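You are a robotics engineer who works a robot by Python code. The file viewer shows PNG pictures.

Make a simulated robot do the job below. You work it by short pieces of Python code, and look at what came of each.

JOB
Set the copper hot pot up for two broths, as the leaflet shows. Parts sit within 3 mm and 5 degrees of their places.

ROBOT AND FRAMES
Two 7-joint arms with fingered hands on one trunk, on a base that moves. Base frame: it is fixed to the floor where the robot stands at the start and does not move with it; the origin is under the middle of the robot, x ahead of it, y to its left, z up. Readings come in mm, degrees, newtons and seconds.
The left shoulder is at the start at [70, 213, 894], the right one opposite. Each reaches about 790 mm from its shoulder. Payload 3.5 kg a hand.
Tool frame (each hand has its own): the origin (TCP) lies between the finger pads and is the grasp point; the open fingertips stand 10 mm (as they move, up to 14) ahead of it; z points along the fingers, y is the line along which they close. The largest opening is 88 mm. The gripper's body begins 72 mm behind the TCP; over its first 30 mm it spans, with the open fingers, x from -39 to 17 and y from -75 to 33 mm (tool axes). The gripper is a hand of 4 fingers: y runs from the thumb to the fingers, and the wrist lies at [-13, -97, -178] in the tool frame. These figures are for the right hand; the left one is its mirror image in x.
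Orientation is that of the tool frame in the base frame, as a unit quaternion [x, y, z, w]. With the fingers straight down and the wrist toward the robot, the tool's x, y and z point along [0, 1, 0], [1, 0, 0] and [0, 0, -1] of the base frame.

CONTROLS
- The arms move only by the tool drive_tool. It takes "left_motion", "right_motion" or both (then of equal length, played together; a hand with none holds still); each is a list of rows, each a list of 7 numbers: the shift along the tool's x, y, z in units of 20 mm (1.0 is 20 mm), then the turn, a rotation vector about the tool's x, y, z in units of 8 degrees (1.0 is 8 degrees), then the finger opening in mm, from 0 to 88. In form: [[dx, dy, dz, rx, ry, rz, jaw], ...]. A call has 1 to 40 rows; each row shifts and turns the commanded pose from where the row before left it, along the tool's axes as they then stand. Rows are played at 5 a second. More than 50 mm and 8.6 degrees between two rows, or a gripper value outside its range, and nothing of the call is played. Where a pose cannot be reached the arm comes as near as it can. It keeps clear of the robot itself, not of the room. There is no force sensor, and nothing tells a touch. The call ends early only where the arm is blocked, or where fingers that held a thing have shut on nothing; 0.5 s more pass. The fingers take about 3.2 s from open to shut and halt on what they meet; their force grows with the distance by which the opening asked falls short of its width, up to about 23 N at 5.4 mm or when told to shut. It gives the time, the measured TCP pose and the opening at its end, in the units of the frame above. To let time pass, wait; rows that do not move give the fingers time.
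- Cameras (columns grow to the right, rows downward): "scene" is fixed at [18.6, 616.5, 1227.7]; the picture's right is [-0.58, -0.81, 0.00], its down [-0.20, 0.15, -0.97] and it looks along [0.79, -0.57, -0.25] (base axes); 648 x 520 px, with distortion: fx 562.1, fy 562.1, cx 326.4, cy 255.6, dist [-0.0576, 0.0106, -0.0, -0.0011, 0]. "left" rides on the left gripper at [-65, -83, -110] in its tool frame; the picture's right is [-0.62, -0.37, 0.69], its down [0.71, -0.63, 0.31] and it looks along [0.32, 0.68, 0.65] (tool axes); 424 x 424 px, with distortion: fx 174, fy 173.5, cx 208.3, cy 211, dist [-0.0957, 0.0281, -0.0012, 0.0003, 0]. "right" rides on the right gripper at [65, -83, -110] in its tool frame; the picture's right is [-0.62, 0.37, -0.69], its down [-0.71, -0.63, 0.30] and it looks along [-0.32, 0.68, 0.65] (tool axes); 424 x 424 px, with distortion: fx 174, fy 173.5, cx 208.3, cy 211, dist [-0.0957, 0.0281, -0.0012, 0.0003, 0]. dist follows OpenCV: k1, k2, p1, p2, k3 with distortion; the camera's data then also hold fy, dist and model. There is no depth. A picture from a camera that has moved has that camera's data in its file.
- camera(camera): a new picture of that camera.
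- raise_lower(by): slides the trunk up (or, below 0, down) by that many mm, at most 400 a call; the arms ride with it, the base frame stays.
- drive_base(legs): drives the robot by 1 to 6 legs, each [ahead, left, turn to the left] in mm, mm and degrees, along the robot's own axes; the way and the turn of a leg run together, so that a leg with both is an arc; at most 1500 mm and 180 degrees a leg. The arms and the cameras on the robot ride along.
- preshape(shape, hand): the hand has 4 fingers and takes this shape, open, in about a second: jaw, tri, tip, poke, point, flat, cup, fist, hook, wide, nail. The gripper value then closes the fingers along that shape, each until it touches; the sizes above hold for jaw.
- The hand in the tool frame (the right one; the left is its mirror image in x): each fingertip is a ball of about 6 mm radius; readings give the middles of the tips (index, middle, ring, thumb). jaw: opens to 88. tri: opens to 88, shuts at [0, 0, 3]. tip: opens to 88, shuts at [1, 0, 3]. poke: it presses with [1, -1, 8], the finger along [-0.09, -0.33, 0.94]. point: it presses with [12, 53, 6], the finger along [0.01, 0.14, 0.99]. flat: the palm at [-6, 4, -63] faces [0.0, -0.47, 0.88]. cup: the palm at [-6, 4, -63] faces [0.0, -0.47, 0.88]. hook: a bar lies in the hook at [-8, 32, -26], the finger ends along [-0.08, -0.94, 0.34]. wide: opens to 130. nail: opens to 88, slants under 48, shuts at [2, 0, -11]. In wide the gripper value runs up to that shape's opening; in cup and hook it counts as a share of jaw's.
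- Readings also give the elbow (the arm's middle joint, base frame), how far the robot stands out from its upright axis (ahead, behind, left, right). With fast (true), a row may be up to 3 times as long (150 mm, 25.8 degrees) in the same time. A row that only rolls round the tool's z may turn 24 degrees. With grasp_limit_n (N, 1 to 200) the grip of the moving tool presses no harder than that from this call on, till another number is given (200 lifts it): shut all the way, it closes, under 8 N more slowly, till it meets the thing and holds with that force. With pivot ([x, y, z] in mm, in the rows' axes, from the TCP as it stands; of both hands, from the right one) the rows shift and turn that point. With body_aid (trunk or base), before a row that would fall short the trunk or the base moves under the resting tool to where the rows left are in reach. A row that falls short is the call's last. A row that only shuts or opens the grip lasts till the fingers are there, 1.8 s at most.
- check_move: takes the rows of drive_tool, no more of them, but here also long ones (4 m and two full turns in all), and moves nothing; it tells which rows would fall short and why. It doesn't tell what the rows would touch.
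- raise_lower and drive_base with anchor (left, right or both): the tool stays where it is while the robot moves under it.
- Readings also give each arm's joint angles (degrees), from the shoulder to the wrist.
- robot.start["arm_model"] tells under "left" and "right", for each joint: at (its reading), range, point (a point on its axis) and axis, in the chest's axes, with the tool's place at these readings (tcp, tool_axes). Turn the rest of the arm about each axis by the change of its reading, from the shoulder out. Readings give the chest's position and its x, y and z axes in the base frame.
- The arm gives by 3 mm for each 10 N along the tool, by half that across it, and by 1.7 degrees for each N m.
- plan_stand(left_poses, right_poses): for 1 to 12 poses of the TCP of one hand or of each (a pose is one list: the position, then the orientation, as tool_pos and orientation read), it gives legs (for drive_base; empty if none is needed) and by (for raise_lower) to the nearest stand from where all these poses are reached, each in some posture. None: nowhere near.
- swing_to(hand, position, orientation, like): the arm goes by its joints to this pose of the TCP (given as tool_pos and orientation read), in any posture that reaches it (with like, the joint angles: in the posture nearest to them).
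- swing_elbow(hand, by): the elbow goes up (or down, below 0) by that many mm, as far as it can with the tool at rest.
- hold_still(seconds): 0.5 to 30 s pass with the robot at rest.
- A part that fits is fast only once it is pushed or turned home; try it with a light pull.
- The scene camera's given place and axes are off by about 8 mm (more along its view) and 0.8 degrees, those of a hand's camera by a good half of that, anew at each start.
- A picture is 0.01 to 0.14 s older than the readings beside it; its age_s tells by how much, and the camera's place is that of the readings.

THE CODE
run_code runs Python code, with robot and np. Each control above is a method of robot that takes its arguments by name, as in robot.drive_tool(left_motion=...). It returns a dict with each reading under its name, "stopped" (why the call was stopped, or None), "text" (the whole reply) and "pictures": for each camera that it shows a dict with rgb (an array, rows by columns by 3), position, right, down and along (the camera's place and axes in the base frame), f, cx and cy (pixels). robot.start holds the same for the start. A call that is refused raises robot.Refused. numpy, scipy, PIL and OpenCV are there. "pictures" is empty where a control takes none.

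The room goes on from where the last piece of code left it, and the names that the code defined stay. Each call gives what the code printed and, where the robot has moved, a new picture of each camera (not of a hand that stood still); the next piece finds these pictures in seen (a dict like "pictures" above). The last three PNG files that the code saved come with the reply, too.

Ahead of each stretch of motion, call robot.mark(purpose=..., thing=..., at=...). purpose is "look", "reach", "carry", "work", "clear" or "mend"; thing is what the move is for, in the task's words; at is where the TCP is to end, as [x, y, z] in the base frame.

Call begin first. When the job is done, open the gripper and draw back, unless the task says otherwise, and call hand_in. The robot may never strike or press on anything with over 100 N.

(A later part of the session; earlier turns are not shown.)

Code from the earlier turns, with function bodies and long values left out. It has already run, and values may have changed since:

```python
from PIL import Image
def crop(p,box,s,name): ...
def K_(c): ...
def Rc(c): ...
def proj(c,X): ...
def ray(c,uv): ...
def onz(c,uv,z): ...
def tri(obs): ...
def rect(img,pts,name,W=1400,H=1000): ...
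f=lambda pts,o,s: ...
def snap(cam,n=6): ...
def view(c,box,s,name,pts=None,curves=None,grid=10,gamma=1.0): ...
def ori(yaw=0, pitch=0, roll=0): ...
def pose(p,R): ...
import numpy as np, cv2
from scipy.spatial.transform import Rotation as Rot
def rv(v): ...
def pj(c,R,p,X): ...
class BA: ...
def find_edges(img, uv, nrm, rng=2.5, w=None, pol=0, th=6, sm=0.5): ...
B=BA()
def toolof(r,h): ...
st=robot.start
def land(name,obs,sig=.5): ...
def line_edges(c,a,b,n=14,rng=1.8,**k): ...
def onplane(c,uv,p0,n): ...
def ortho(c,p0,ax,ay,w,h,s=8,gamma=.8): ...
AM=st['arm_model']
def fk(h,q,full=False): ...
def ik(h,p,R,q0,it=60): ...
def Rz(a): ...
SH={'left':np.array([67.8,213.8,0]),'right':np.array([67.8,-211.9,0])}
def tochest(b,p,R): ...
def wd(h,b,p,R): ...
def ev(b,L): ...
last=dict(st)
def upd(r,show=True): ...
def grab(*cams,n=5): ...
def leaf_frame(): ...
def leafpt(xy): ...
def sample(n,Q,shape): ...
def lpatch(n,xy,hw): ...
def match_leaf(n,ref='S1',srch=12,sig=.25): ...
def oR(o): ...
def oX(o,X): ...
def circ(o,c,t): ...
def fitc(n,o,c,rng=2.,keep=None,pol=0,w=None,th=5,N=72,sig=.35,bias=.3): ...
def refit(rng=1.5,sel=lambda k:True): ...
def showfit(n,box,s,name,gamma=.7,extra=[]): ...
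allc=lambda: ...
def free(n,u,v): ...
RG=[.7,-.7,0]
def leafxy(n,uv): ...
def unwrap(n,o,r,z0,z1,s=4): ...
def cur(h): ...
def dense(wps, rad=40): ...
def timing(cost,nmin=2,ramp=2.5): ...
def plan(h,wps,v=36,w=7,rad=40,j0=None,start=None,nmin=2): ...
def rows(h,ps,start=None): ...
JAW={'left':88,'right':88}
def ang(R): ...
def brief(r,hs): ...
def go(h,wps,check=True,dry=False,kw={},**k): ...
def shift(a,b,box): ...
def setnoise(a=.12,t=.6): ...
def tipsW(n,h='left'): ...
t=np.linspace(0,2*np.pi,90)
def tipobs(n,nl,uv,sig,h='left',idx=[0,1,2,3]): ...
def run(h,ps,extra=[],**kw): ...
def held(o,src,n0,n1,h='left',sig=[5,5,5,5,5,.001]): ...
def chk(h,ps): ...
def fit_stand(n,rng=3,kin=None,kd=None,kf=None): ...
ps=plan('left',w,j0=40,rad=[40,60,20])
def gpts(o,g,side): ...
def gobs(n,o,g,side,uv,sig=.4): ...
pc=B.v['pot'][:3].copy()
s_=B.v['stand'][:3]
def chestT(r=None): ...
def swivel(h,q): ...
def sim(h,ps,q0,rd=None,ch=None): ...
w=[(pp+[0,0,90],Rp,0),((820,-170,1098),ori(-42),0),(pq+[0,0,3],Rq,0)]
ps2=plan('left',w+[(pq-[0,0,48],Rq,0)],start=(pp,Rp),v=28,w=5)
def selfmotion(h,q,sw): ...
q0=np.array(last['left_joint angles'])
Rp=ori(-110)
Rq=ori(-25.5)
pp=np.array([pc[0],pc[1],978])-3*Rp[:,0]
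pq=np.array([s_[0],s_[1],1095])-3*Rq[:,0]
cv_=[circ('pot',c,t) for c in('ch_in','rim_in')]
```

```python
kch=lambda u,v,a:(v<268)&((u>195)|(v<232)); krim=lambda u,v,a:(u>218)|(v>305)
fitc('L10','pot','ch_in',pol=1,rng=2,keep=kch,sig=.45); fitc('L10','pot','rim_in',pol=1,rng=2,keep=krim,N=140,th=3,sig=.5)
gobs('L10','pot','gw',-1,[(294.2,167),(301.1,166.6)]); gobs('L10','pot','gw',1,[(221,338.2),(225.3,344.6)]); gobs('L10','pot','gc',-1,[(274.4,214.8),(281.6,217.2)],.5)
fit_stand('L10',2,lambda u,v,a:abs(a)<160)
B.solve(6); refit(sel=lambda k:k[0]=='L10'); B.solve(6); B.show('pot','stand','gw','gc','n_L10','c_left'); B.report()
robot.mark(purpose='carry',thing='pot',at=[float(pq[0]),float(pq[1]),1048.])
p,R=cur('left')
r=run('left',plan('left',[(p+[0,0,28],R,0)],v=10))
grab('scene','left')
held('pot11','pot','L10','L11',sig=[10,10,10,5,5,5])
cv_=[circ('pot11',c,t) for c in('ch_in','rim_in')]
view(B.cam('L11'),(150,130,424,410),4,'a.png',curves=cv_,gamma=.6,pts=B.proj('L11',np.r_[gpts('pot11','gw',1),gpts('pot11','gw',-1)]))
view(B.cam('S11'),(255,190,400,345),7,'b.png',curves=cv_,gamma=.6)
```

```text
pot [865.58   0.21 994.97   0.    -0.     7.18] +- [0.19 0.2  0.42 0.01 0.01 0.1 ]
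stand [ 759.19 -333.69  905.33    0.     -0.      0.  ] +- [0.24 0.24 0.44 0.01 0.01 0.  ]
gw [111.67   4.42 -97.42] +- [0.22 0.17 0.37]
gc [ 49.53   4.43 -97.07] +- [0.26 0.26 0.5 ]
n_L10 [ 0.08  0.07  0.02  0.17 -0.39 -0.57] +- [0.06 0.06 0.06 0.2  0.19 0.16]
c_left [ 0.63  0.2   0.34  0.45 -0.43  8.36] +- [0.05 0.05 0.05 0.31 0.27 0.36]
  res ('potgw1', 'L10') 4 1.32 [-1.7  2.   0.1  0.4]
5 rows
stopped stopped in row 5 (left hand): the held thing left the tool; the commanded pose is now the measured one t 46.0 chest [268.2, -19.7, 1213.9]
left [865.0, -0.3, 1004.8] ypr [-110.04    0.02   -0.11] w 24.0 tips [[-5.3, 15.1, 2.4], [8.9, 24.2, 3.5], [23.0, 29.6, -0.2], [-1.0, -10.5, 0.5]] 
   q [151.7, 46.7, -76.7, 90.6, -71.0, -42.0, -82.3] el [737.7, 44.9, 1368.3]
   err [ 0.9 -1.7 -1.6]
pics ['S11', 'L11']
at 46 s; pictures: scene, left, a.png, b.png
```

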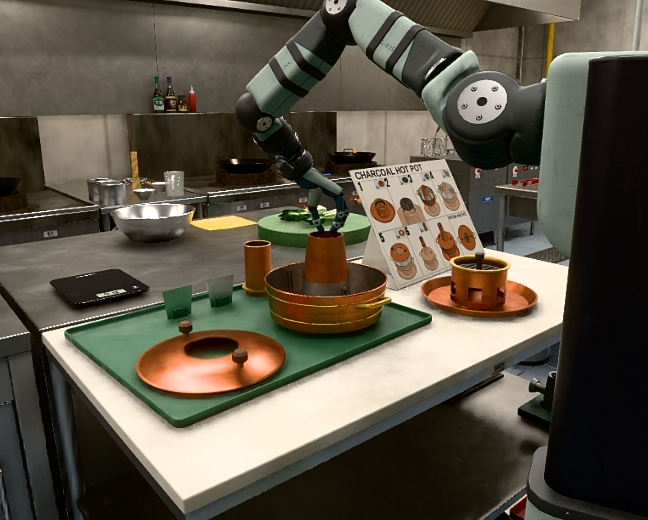

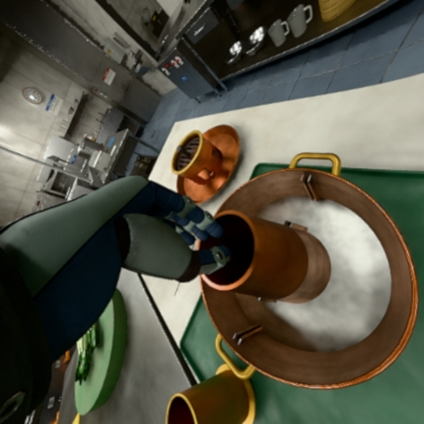

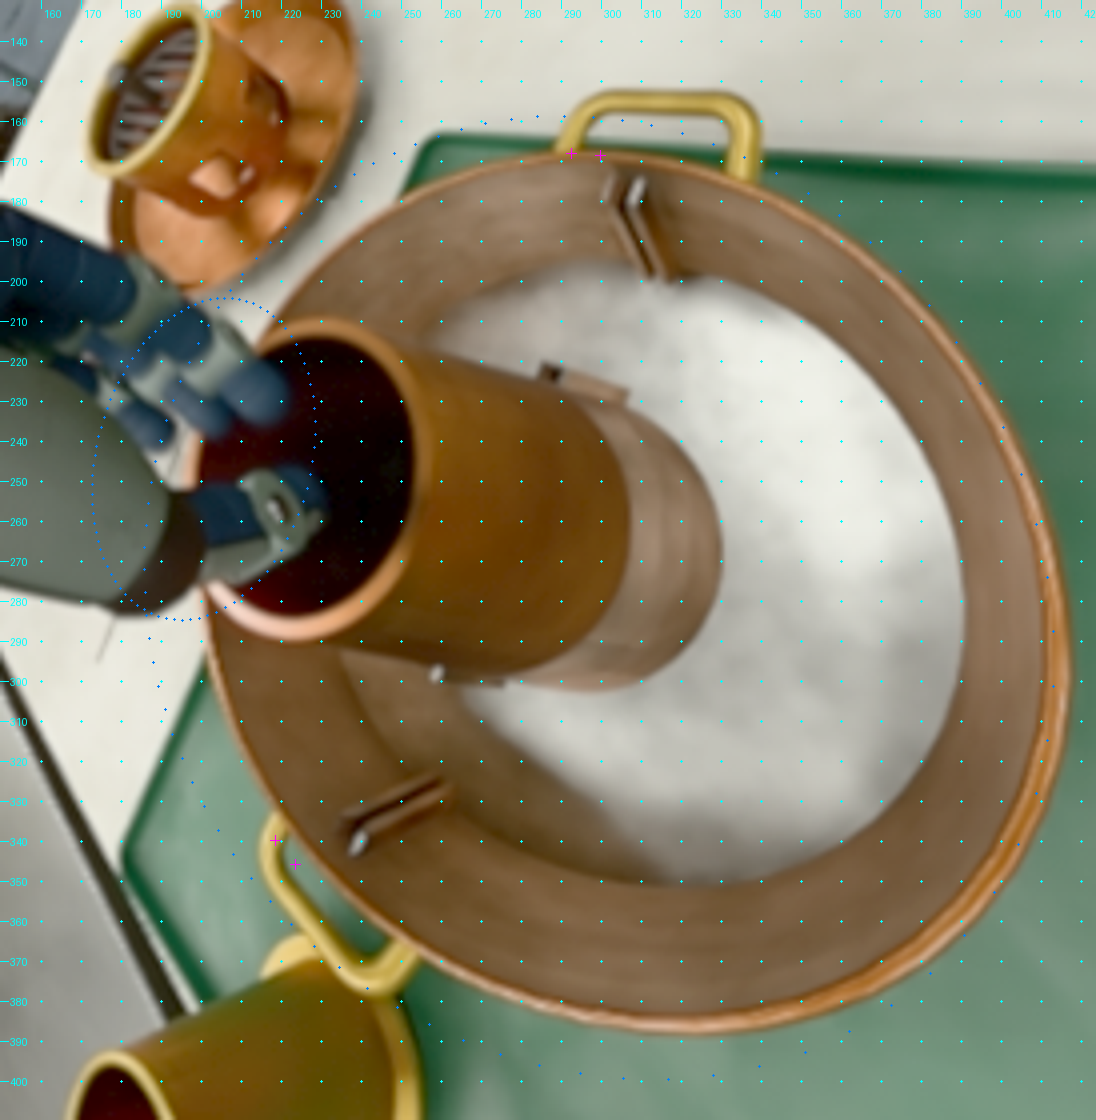

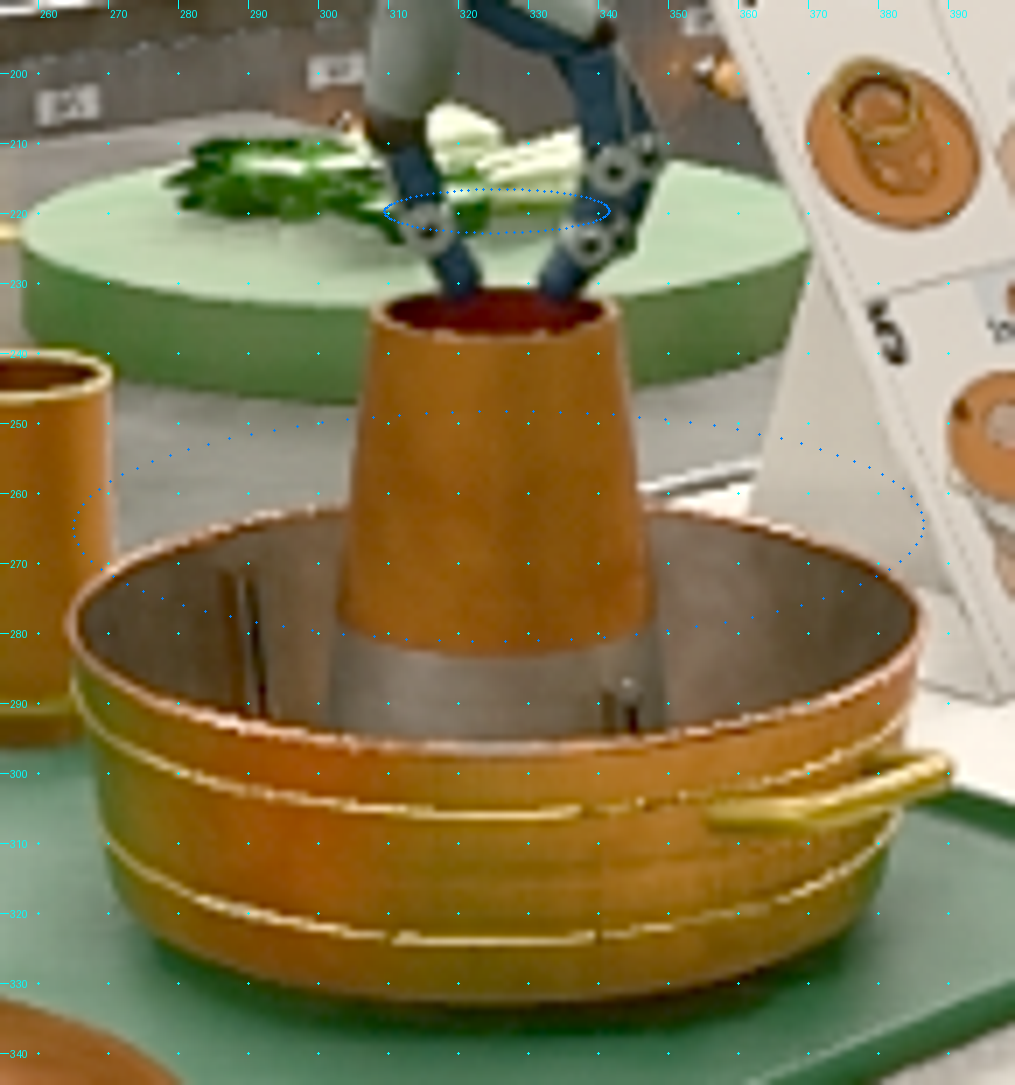

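```python
I=lambda n:B.pics[n]['c']['rgb']
for a,b in(('S9','S10'),('S9','S11')): print(shift(I(a),I(b),(350,290,395,312)),shift(I(a),I(b),(270,262,305,330)))
for k in ['pot11','grate6','grate7','grate8']: B.v.pop(k,None)
fitc('L11','pot','ch_in',pol=1,rng=2.5,keep=lambda u,v,a:(u>224),sig=.45); fitc('L11','pot','rim_in',pol=1,rng=2.5,keep=lambda u,v,a:(u>222)|(v>290),N=140,th=3,sig=.5); fit_stand('L11',2,lambda u,v,a:abs(a)<160)
B.solve(6); refit(sel=lambda k:k[0]=='L11'); B.solve(6); B.show('pot','n_L11'); B.report()
Ro=oR('pot'); ims=[]
for h_ in(-100,-104):
    ims.append(np.hstack([np.array(ortho(B.cam(n),oX('pot',[-132,0,h_])[0],-Ro[:,0],-Ro[:,1],50,84,6,gamma=.7)) for n in('L0','L1','L9','L10','R0')]))
Image.fromarray(np.vstack(ims)).save('a.png')
p,R=B.tool('L11'); a=ortho(B.cam('S11'),p+R@[-4,0,-50],R[:,1],-R[:,2],180,150,6,gamma=.6); a.save('b.png')
p,R=B.tool('L8'); a=ortho(B.cam('S7'),B.tool('L7')[0]+R@[8,0,-30],R[:,1],-R[:,2],120,100,8,gamma=.6); a.save('c.png')
```

```text
(array([-0.02, -0.02], dtype=float32), 0.999) (array([-0.01, -0.01], dtype=float32), 0.999)
(array([-0.01, -0.01], dtype=float32), 0.999) (array([ 0.03, -0.02], dtype=float32), 0.997)
pot [865.33   0.44 994.97  -0.    -0.     7.19] +- [0.18 0.18 0.41 0.01 0.01 0.1 ]
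n_L11 [ 0.07  0.03 -0.05  0.65 -0.09  0.32] +- [0.05 0.06 0.06 0.17 0.16 0.17]
  res ('potgw1', 'L10') 4 1.35 [-1.7  2.   0.1  0.5]
at 46 s; pictures: a.png, b.png, c.png
```

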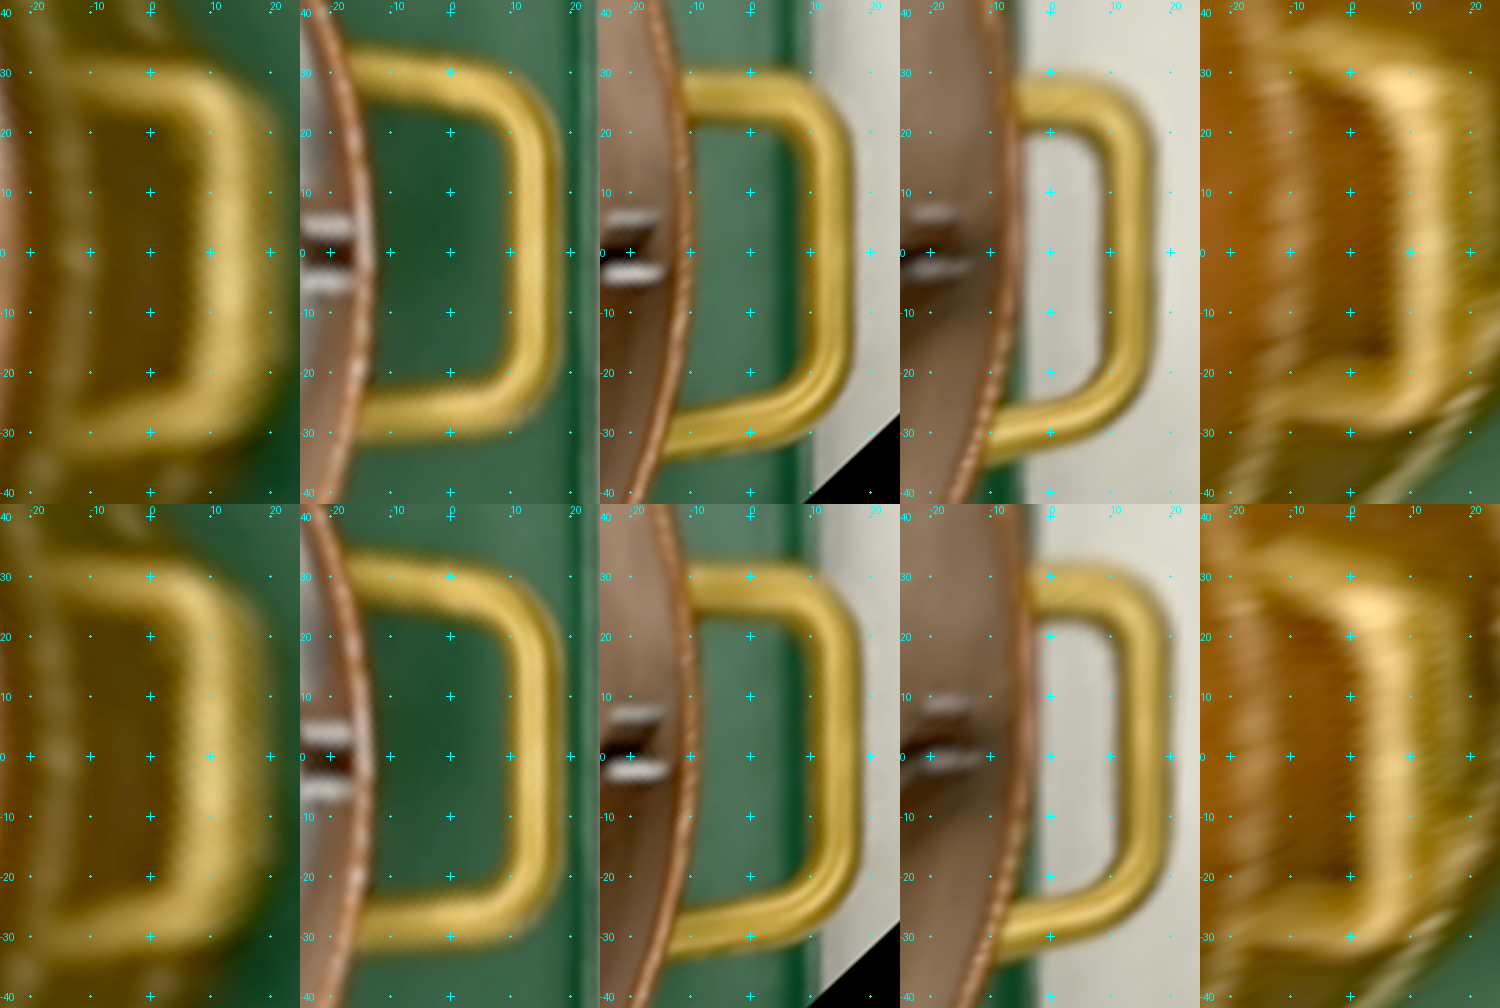

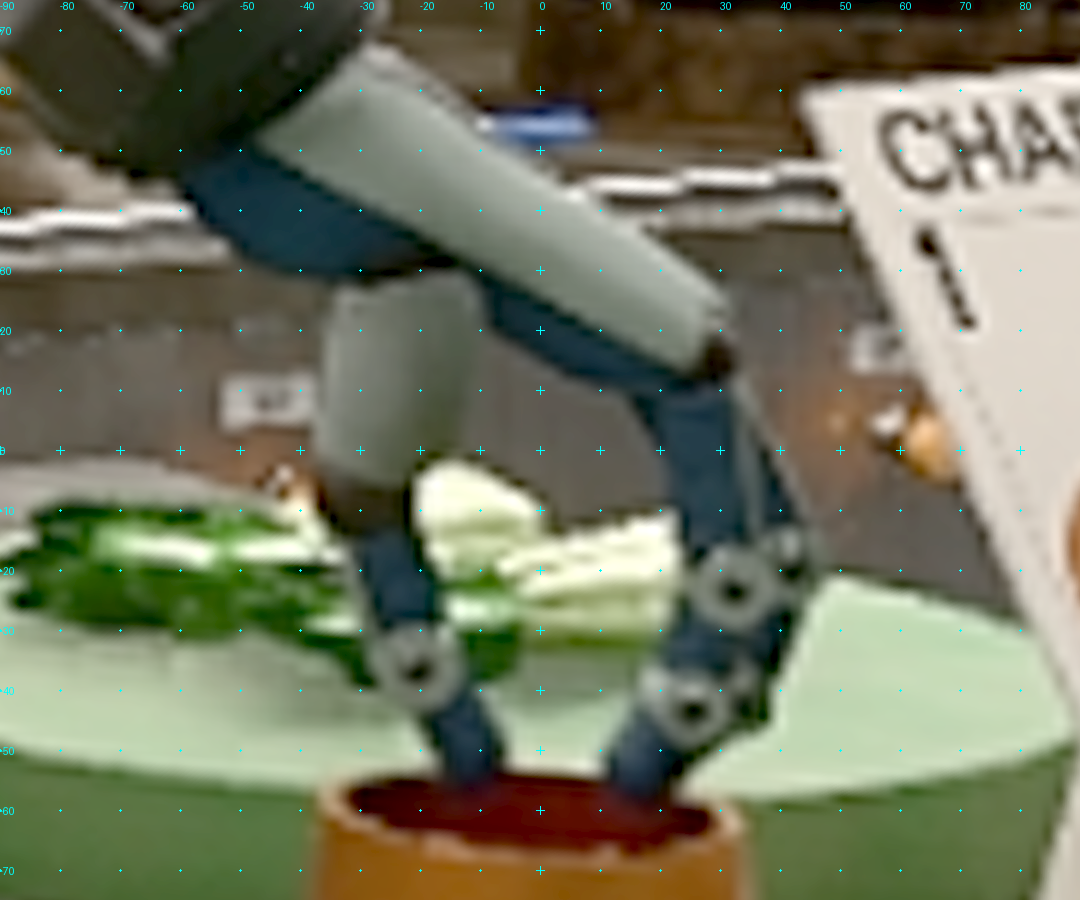

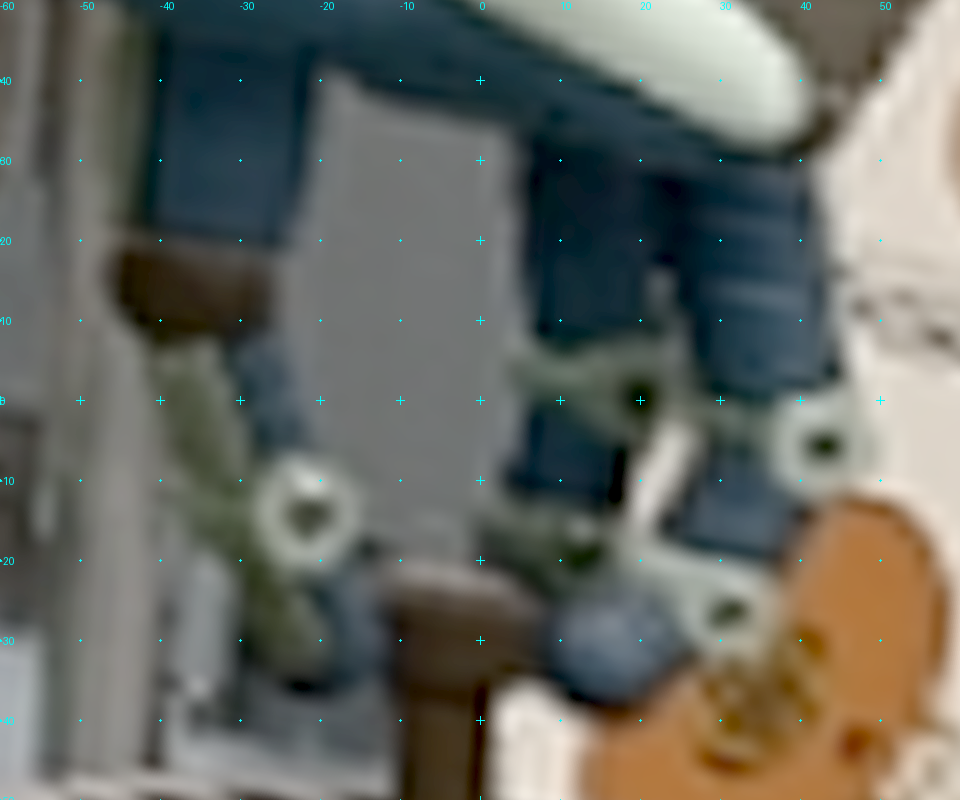

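```python
pc=B.v['pot'][:3].copy(); at=lambda y,z:(np.array([pc[0],pc[1],z])-3*ori(y)[:,0],ori(y))
robot.mark(purpose='mend',thing='pot',at=[float(x) for x in at(-110,976)[0]])
ps=plan('left',[(*at(-110,976),88)],v=14,j0=88); tw=plan('left',[(*at(y,976),0) for y in np.linspace(-110,-24,5)[1:]],start=at(-110,976),w=5,j0=0,rad=0.01)
print(chk('left',ps+tw))
r=upd(robot.drive_tool(left_motion=[[0,0,0,0,0,0,88]]*2),False); print(r['left_gripper_width'],r['left_fingertips']); JAW['left']=88
if r['left_gripper_width']>80:
    r=run('left',plan('left',[(*at(-110,976),88)],v=14),[0,0])
    robot.mark(purpose='work',thing='pot',at=[float(x) for x in at(-24,976)[0]])
    r=upd(robot.drive_tool(left_motion=rows('left',tw,start=at(-110,976))),False); brief(r,['left'])
grab('scene','left')
```

```text
every row is in reach
82.5 [[-5.6, 49.0, 3.0], [10.6, 49.6, 3.3], [23.1, 50.6, 0.0], [-0.4, -49.3, 0.4]]
7 rows
stopped None t 52.5 chest [267.6, -19.7, 1213.9]
left [862.6, 0.6, 977.8] ypr [-109.81    0.23    0.04] w 71.4 tips [[-5.5, 38.0, 4.3], [7.6, 38.6, 3.4], [22.9, 33.7, -0.1], [-1.0, -40.4, 4.1]] 
   q [148.2, 49.6, -74.2, 90.5, -69.1, -39.4, -85.4] el [744.3, 47.2, 1353.9]
   err [ 0.09 -0.86  1.8 ]
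stopped None t 56.8 chest [266.8, -20.6, 1212.2]
left [863.8, -1.6, 976.9] ypr [-24.34   0.41   0.01] w 70.6 tips [[-6.2, 35.7, 4.1], [7.6, 38.6, 3.4], [23.9, 35.2, 1.1], [-0.4, -40.1, 4.0]] 
   q [146.9, 29.5, -74.4, 129.6, -44.7, 19.8, -32.5] el [699.8, -25.7, 1413.7]
pics ['S12', 'L12']
at 57 s; pictures: scene, left
```

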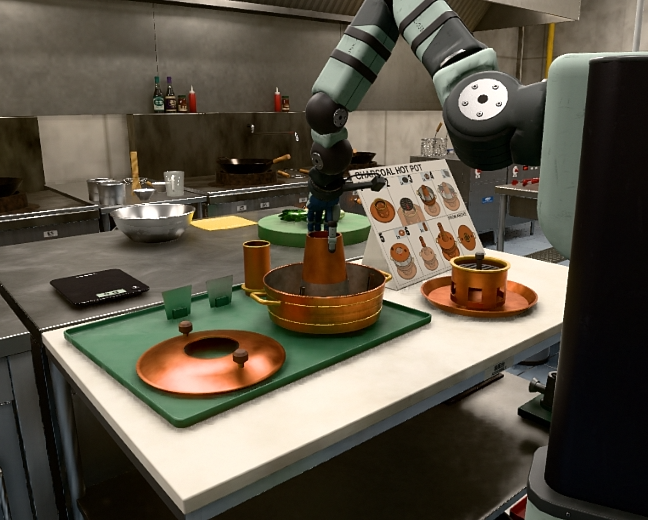

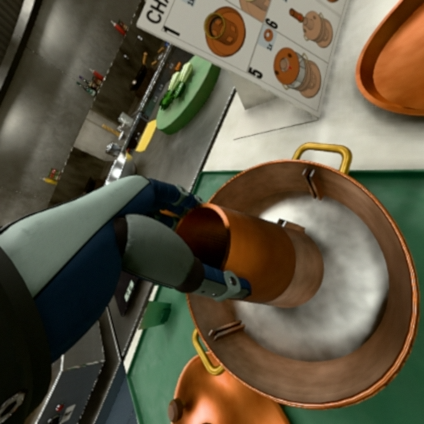

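```python
B.add('pot12',np.r_[B.v['pot'][:3],0,0,87],[10,10,1,1,1,10])
def fitpotS(n,o,rng=2,chim=False):
    u0=B.proj(n,oX(o,[0,0,-86]))[0,0]
    fitc(n,o,'rim_in',pol=1,rng=rng,keep=lambda u,v,a:(abs(u-u0)>27),N=120)
    if chim: fitc(n,o,'ch_in',pol=1,rng=rng)
gobs('L12','pot12','gw',-1,[(305,173),(312,174)],2); gobs('L12','pot12','gw',1,[(210,332),(214,339)],2)
fitpotS('S12','pot12'); match_leaf('L12'); B.solve(6,free=['pot12','n_L12'])
fitc('L12','pot12','ch_in',pol=1,rng=3,keep=kch,sig=.45); fitc('L12','pot12','rim_in',pol=1,rng=3,keep=krim,N=140,th=3,sig=.5)
fit_stand('L12',3,None,lambda u,v,a:u>0,lambda u,v,a:u<385)
for i in range(2): B.solve(6,free=['pot12','n_L12']); refit(sel=lambda k:k[0] in('L12','S12'))
B.solve(6,free=['pot12','n_L12']); B.show('pot12','n_L12'); B.report()
showfit('L12',(160,130,424,424),4,'a.png',extra=[gpts('pot12',g,s) for g in('gw','gc') for s in(1,-1)])
showfit('S12',(240,200,400,345),7,'b.png',extra=[oX('pot12',[[s*145.3,y,-100] for s in(1,-1) for y in(-18,0,18)])])
```

```text
pot12 [865.63   3.52 994.92   0.05   0.37  84.84] +- [0.21 0.17 0.11 0.04 0.06 0.61]
n_L12 [ 0.12  0.12 -0.08  0.51  0.2   0.46] +- [0.03 0.05 0.03 0.2  0.17 0.13]
  res ('potgw1', 'L10') 4 1.35 [-1.7  2.   0.1  0.5]
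at 57 s; pictures: a.png, b.png
```

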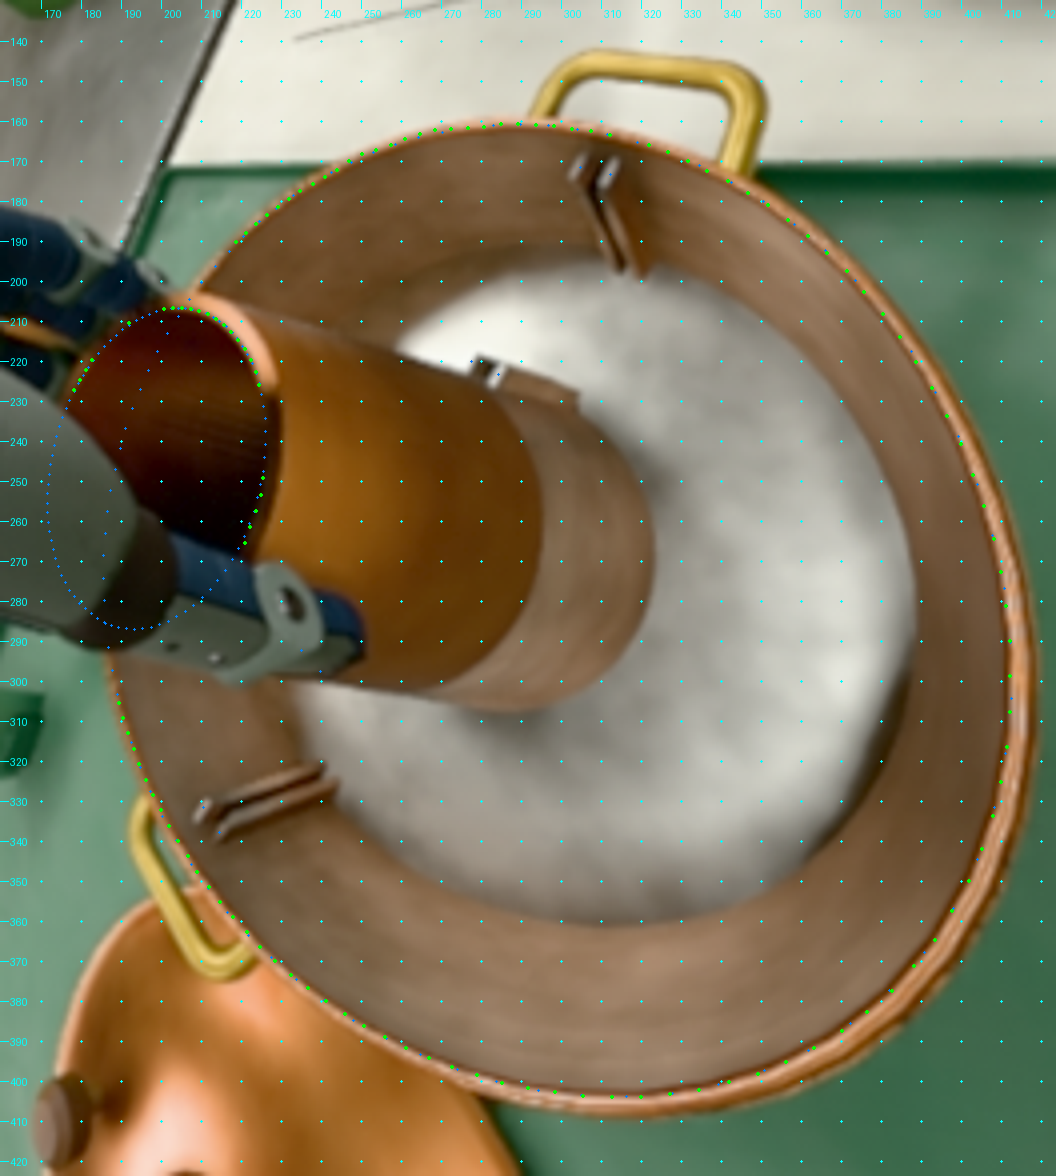

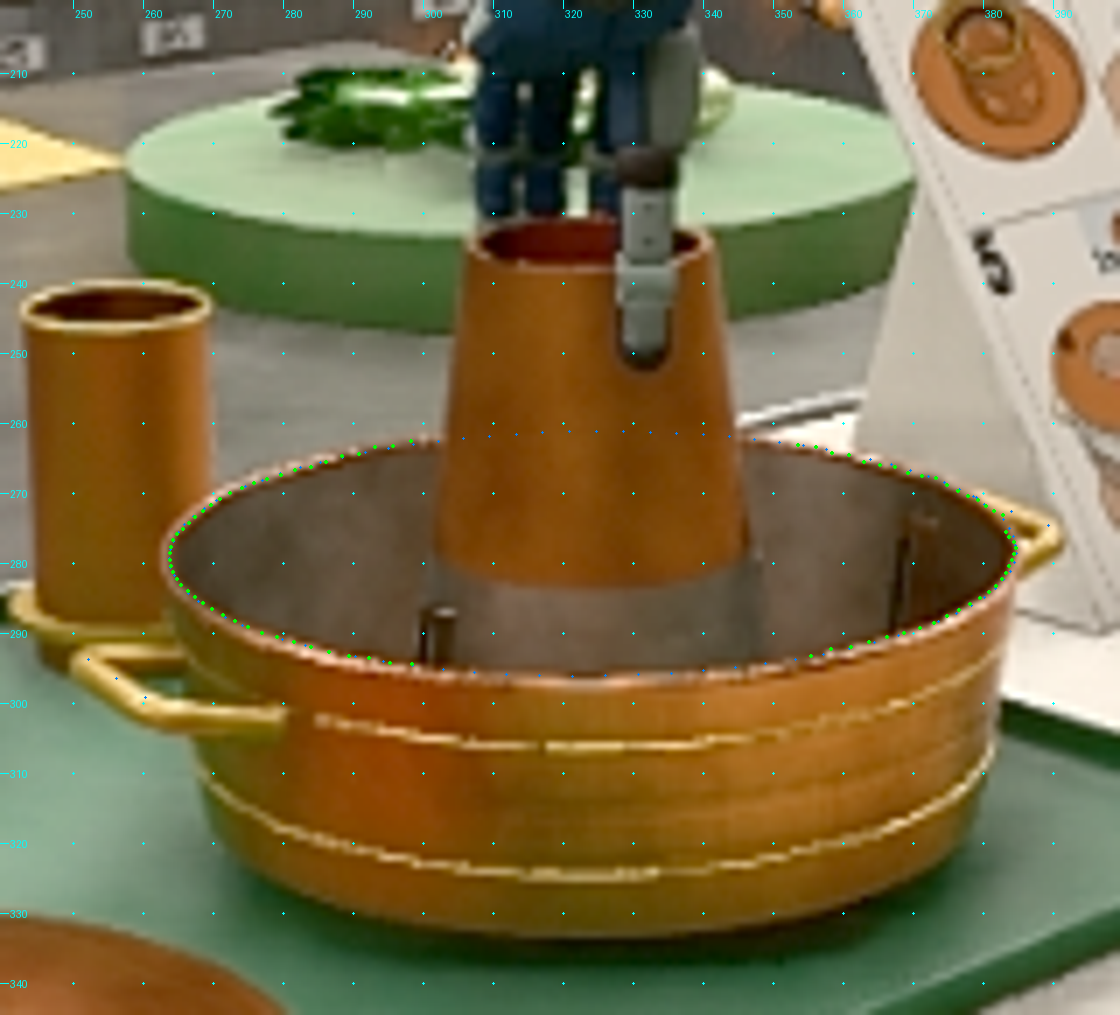

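```python
TH=35
def hpose(h,o,back=0,up=0):
    s=1 if h=='left' else -1; yaw=B.v[o][5]+(0 if s>0 else -180); R=ori(yaw,-TH); bar=oX(o,[s*145.3,0,-100])[0]
    return bar-R@[7*s,0,-3]-R[:,2]*back+[0,0,up],R
b=(268,-20,0,1212)
ev(b,[('L','left',*hpose('left','pot12')),('R','right',*hpose('right','pot12'))])
p,R=cur('left')
w=[(p+[0,0,55],ori(-20),88),((868,85,1045),ori(12,-8),50)]
print(chk('left',plan('left',w,j0=88,rad=25)))
robot.mark(purpose='clear',thing='pot',at=[float(x) for x in w[0][0]])
run('left',[],[88])
robot.mark(purpose='reach',thing='pot handles',at=[float(x) for x in hpose('left','pot12')[0]])
r=run('left',plan('left',w,rad=25))
if r['stopped'] is None:
    r=upd(robot.drive_base(legs=[[0,0,62]],anchor='left'))
grab('scene','left','right')
```

```text
L left wd 551 [ 99.   2.  25.  45.  42. -47.  54.] err 0.000 mg 25 elbow [ 631.  192. 1234.]
R right wd 527 [103.   3.  34.  57.  48. -38.  68.] err 0.000 mg 26 elbow [ 629. -229. 1255.]
every row is in reach
1 rows
stopped None t 58.5 chest [267.0, -20.5, 1212.2]
left [864.0, -2.8, 977.1] ypr [-23.92   0.41   0.  ] w 81.1 tips [[-5.0, 49.2, 1.4], [10.2, 49.6, 3.6], [23.8, 49.6, 1.1], [0.2, -50.3, 1.3]] 
   q [146.7, 29.4, -74.1, 129.6, -44.4, 20.0, -31.8] el [699.2, -26.3, 1412.7]
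9 rows
stopped None t 60.8 chest [266.8, -20.4, 1212.2]
left [867.8, 85.6, 1045.1] ypr [12.06 -8.33 -0.1 ] w 50.8 tips [[-5.1, 30.5, 3.7], [8.6, 30.9, 3.5], [23.9, 31.2, -0.4], [-0.5, -31.5, 2.4]] 
   q [147.7, 17.7, -86.2, 125.9, -32.4, -0.2, 7.1] el [658.7, -58.1, 1440.2]
   err [-0.2  0.6  0.1]
stopped None
time_s: 65.6
left_tool_pos: [867.3, 86.1, 1044.6]
left_orientation: [0.628, 0.775, -0.053, -0.047]
left_gripper_width: 49.9
left_fingertips: [[-5.1, 30.5, 3.7], [8.6, 30.9, 3.5], [23.9, 31.2, -0.4], [-0.5, -31.5, 2.4]]
left_joint angles: [136.1, -13.8, -50.6, 115.5, -31.0, -5.8, 31.2]
left_elbow: [592.7, -30.4, 1409.8]
right_tool_pos: [425.1, -557.9, 1083.3]
right_orientation: [0.874, 0.487, 0.001, -0.002]
right_gripper_width: 87.6
right_fingertips: [[5.8, 48.9, 2.0], [-8.2, 50.0, 3.2], [-23.0, 50.5, -0.1], [0.0, -49.7, 1.1]]
right_joint angles: [139.7, -9.0, -67.1, 126.3, -65.9, 1.8, -24.4]
right_elbow: [392.9, -327.1, 1432.4]
trunk travel left (down, up): [-776.0, 64.0]
robot x, y, heading: [267.0, -16.8, -31.8]
stands out: [504.0, 265.0, 468.0, 436.0]
chest position: [267.8, -20.8, 1212.3]
cut short: leg 1
pics ['S13', 'L13', 'R13']
at 66 s; pictures: scene, right, left
```

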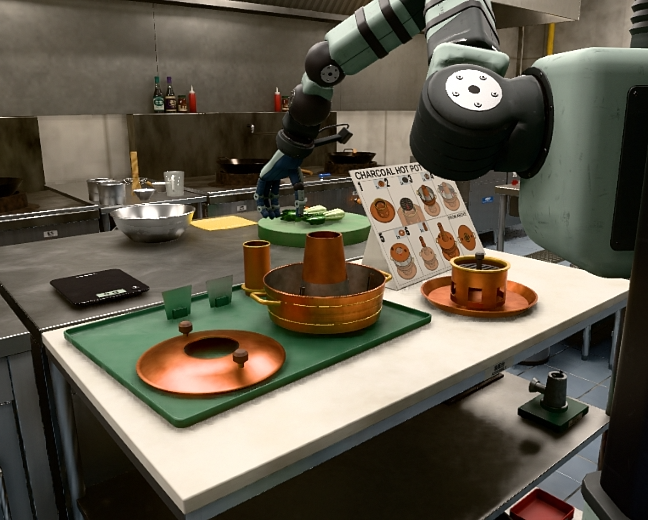

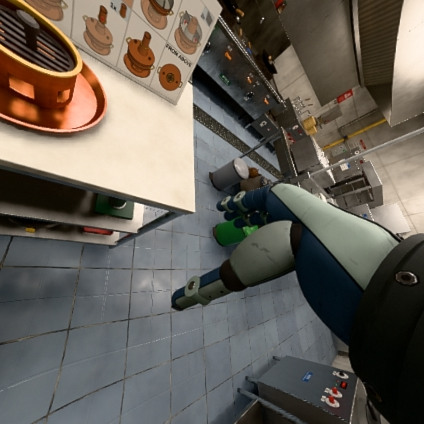

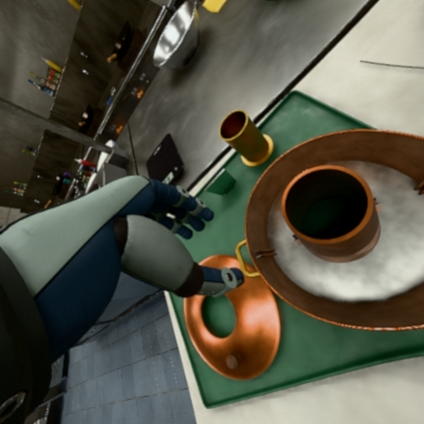

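```python
def posture(h,p,R,sw,ch=None,q0=None):
    c,C=ch or chestT(); q,e=ik(h,C.T@(np.array(p)-c),C.T@R,q0 if q0 is not None else [120,10,0,70,0,-30,0]); return selfmotion(h,q,sw)
def jpath(h,q0,q1,n=9):
    c,C=chestT(); return np.array([np.r_[c+C@fk(h,q0+(q1-q0)*s)[0],ang(C@fk(h,q0+(q1-q0)*s)[1])] for s in np.linspace(0,1,n)])
q0=np.array(last['left_joint angles']); print(swivel('left',q0),swivel('right',last['right_joint angles']))
pl,Rl=hpose('left','pot12',up=135); pl=pl+[0,12,0]; print(pl)
for sw in(10,25,40):
    q1=posture('left',pl,Rl,sw); print(sw,q1.round()); print(jpath('left',q0,q1).round())
    q=q1
    for hd in np.linspace(-32,-2,8): q=sim('left',[(pl,Rl,0)],q,ch=(np.array([268,-20,1212.]),Rz(hd)))[0][:7]
    print(q.round(),swivel('left',q))
```

```text
-36.07154679211416 -34.38897464227518
[ 884.86  157.98 1027.51]
10 [150.  31. -21.  94.  22. -43.  66.]
[[ 867.   88. 1046.   12.   -8.    0.]
 [ 872.  105. 1041.   20.  -10.   -1.]
 [ 877.  119. 1036.   29.  -13.   -2.]
 [ 881.  131. 1032.   37.  -16.   -3.]
 [ 884.  140. 1029.   46.  -19.   -4.]
 [ 886.  147. 1027.   56.  -22.   -4.]
 [ 887.  153. 1026.   65.  -26.   -4.]
 [ 886.  156. 1026.   75.  -31.   -2.]
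 [ 885.  158. 1028.   85.  -35.    0.]]
[123.   2.   6.  62.  17. -59.  73.] 1.899071730458601
25 [152.  43.  -6.  91.  47. -38.  54.]
[[ 867.   88. 1046.   12.   -8.    0.]
 [ 876.  109. 1036.   20.  -10.    0.]
 [ 883.  125. 1028.   27.  -12.   -0.]
 [ 889.  137. 1022.   36.  -14.   -1.]
 [ 893.  146. 1019.   45.  -16.   -2.]
 [ 895.  152. 1018.   54.  -20.   -3.]
 [ 894.  156. 1019.   64.  -24.   -3.]
 [ 891.  158. 1022.   74.  -29.   -3.]
 [ 885.  158. 1028.   85.  -35.    0.]]
[120.   5.  17.  58.  38. -58.  58.] 6.074033057785391
40 [149.  54.  12.  87.  68. -30.  43.]
[[ 867.   88. 1046.   12.   -8.    0.]
 [ 879.  108. 1028.   19.   -9.    1.]
 [ 890.  121. 1014.   26.  -11.    0.]
 [ 899.  129. 1005.   33.  -12.   -1.]
 [ 905.  135. 1002.   42.  -14.   -2.]
 [ 908.  140. 1003.   51.  -17.   -4.]
 [ 906.  145. 1009.   62.  -22.   -4.]
 [ 898.  151. 1017.   73.  -28.   -3.]
 [ 885.  158. 1028.   85.  -35.    0.]]
[116.   6.  26.  51.  55. -55.  44.] 8.159790854483886
at 66 s; pictures: none, as the robot has not moved
```

```python
def swing(h,p,R,q):
    r=upd(robot.swing_to(hand=h,position=[float(x) for x in p],orientation=[float(x) for x in Rot.from_matrix(R).as_quat()],like=[float(x) for x in q]),False); brief(r,[h]); print('   swivel',swivel(h,r[h+'_joint angles'])); return r
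r=swing('left',pl,Rl,posture('left',pl,Rl,25))
if r['stopped'] is None:
    r=upd(robot.drive_base(legs=[[0,0,30]],anchor='left'))
grab('scene','left','right')
```

```text
stopped None t 68.0 chest [267.0, -19.1, 1212.3]
left [885.0, 157.3, 1027.8] ypr [ 84.78 -35.43   0.14] w 49.9 tips [[-5.1, 30.5, 3.7], [8.6, 30.9, 3.5], [23.9, 31.2, -0.4], [-0.5, -31.5, 2.4]] 
   q [152.3, 42.8, -6.4, 91.8, 46.6, -38.3, 53.8] el [651.9, 232.8, 1389.6]
   swivel 25.160515292163577
stopped None
time_s: 72.8
left_tool_pos: [884.3, 157.3, 1028.0]
left_orientation: [0.039, 0.953, -0.3, -0.016]
left_gripper_width: 49.9
left_fingertips: [[-5.1, 30.5, 3.7], [8.6, 30.9, 3.5], [23.9, 31.2, -0.4], [-0.5, -31.5, 2.4]]
left_joint angles: [120.6, 4.6, 17.2, 58.8, 37.8, -57.8, 58.7]
left_elbow: [605.6, 199.6, 1339.5]
right_tool_pos: [674.2, -405.2, 1084.4]
right_orientation: [0.717, 0.697, 0.001, -0.001]
right_gripper_width: 87.6
right_fingertips: [[5.8, 48.9, 2.0], [-8.2, 50.0, 3.2], [-23.0, 50.5, -0.1], [0.0, -49.7, 1.1]]
right_joint angles: [139.8, -9.0, -67.2, 126.5, -65.9, 1.8, -24.5]
right_elbow: [525.6, -220.0, 1429.6]
trunk travel left (down, up): [-776.0, 64.0]
robot x, y, heading: [264.5, -18.1, -1.5]
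stands out: [699.0, 265.0, 289.0, 437.0]
chest position: [268.9, -19.2, 1213.3]
pics ['S14', 'L14', 'R14']
at 73 s; pictures: scene, right, left
```

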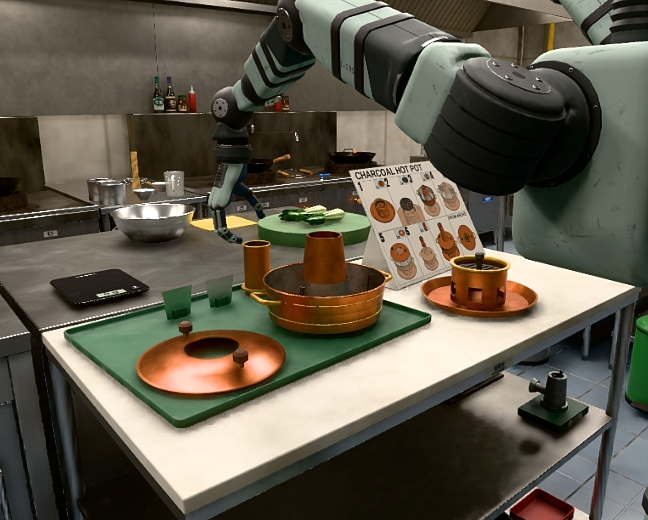

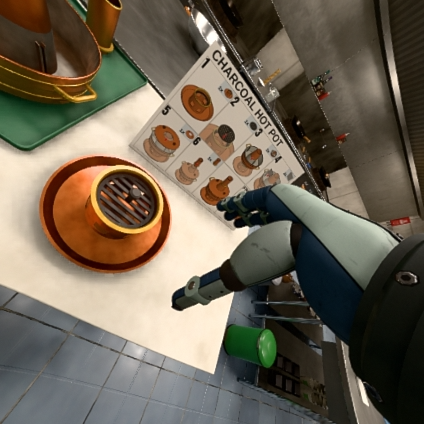

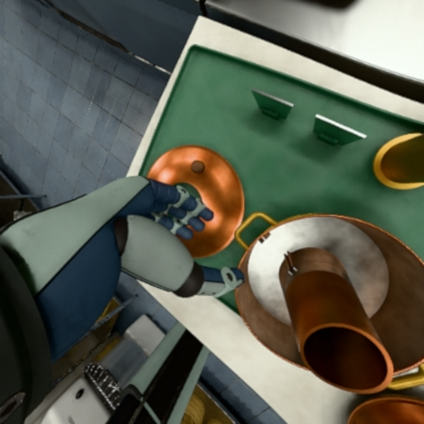

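```python
B.add('pot14',np.r_[B.v['pot12'][:3],0,0,85],[10,10,1,.02,.02,10])
fitpotS('S14','pot14',chim=True)
for n in('L13','L14'):
    fitc(n,'pot14','ch_in',pol=1,rng=3,sig=.5); fitc(n,'pot14','rim_in',pol=1,rng=2.5,keep=(lambda u,v,a:(v<260)|((v>298)&(u<295))) if n=='L14' else None,N=140,th=3,sig=.5); fitc(n,'ext','ex_in',pol=1,rng=3)
    fitc(n,'lid','lid_out',pol=-1,w=RG,rng=2.5,keep=(lambda u,v,a:(v<172)|(u>205)) if n=='L14' else (lambda u,v,a:v>302),N=100,sig=.6)
fitc('R14','pot14','rim_in',pol=1,keep=lambda u,v,a:(v>10)&(u>3),N=120,sig=.5)
fit_stand('R14',2.5,lambda u,v,a:u>0,lambda u,v,a:abs(a)<135,lambda u,v,a:abs(a)<115); match_leaf('R14'); match_leaf('R13')
fit_stand('R13',2.5,lambda u,v,a:u>5,lambda u,v,a:abs(a)<120)
for i in range(2): B.solve(5); refit(sel=lambda k:k[0][1:] in('13','14'))
B.solve(5); B.show('c_scene','c_left','c_right','stand','pot14','n_L13','n_L14','n_R13','n_R14'); B.report()
hb=lambda o:oX(o,[[s*145.3,y,-100] for s in(1,-1) for y in(-18,-9,0,9,18)]); gs=lambda o:[gpts(o,g,s) for g in('gw','gc') for s in(1,-1)]
showfit('L14',(225,195,424,400),5.5,'a.png',extra=gs('pot14')+[hb('pot14')])
ortho(B.cam('R14'),[*B.v['stand'][:2],888.5],[0,-1,0],[1,0,0],140,140,5,gamma=.6).save('b.png')
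q0=np.array(last['right_joint angles']); pr_,Rr=hpose('right','pot14',up=115); pr_=pr_-[0,12,0]
for sw in(5,20):
    q1=posture('right',pr_,Rr,sw); print(sw,q1.round()); print(jpath('right',q0,q1).round())
```

```text
c_scene [ 0.4  -0.29 -0.36  1.2   0.3  -5.35] +- [0.04 0.05 0.03 0.96 0.74 0.85]
c_left [0.62 0.18 0.31 0.68 0.03 8.36] +- [0.04 0.04 0.04 0.26 0.2  0.29]
c_right [ 0.48  0.29 -0.16 -5.04 -0.98 -1.96] +- [0.07 0.07 0.07 0.55 0.47 0.48]
stand [ 758.84 -333.48  904.7     0.     -0.      0.  ] +- [0.21 0.21 0.35 0.01 0.01 0.  ]
pot14 [864.88   3.98 994.14  -0.02   0.01  85.18] +- [0.18 0.18 0.33 0.02 0.02 2.95]
n_L13 [ 0.02  0.01 -0.16  0.45  0.12  0.18] +- [0.05 0.05 0.05 0.19 0.17 0.18]
n_L14 [-0.11 -0.03 -0.09 -0.06 -0.46  0.52] +- [0.07 0.06 0.07 0.2  0.22 0.18]
n_R13 [-0.09 -0.04 -0.11  0.04 -0.1   0.02] +- [0.07 0.06 0.07 0.24 0.24 0.24]
n_R14 [-0.02  0.05  0.08  0.05  0.09 -0.12] +- [0.06 0.07 0.06 0.22 0.23 0.23]
5 [123.  -3.  15.  68.  22. -54.  86.]
[[ 671. -404. 1086.   -2.    0.   -0.]
 [ 684. -392. 1049.   -6.  -11.    3.]
 [ 704. -376. 1021.  -13.  -19.    3.]
 [ 731. -353.  999.  -22.  -24.    1.]
 [ 762. -323.  984.  -32.  -27.   -0.]
 [ 794. -284.  977.  -45.  -27.   -1.]
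 [ 823. -240.  979.  -59.  -28.    0.]
 [ 845. -195.  989.  -76.  -31.    1.]
 [ 860. -152. 1007.  -95.  -35.   -0.]]
20 [112.   3.  44.  52.  68. -43.  52.]
[[ 671. -404. 1086.   -2.    0.   -0.]
 [ 692. -403. 1033.   -2.  -12.   -2.]
 [ 726. -391.  993.   -5.  -18.   -5.]
 [ 769. -363.  966.  -10.  -19.   -8.]
 [ 812. -320.  952.  -20.  -18.   -8.]
 [ 846. -271.  952.  -33.  -16.   -5.]
 [ 867. -223.  964.  -51.  -18.    1.]
 [ 871. -183.  984.  -71.  -25.    4.]
 [ 860. -152. 1007.  -95.  -35.   -0.]]
at 73 s; pictures: a.png, b.png
```

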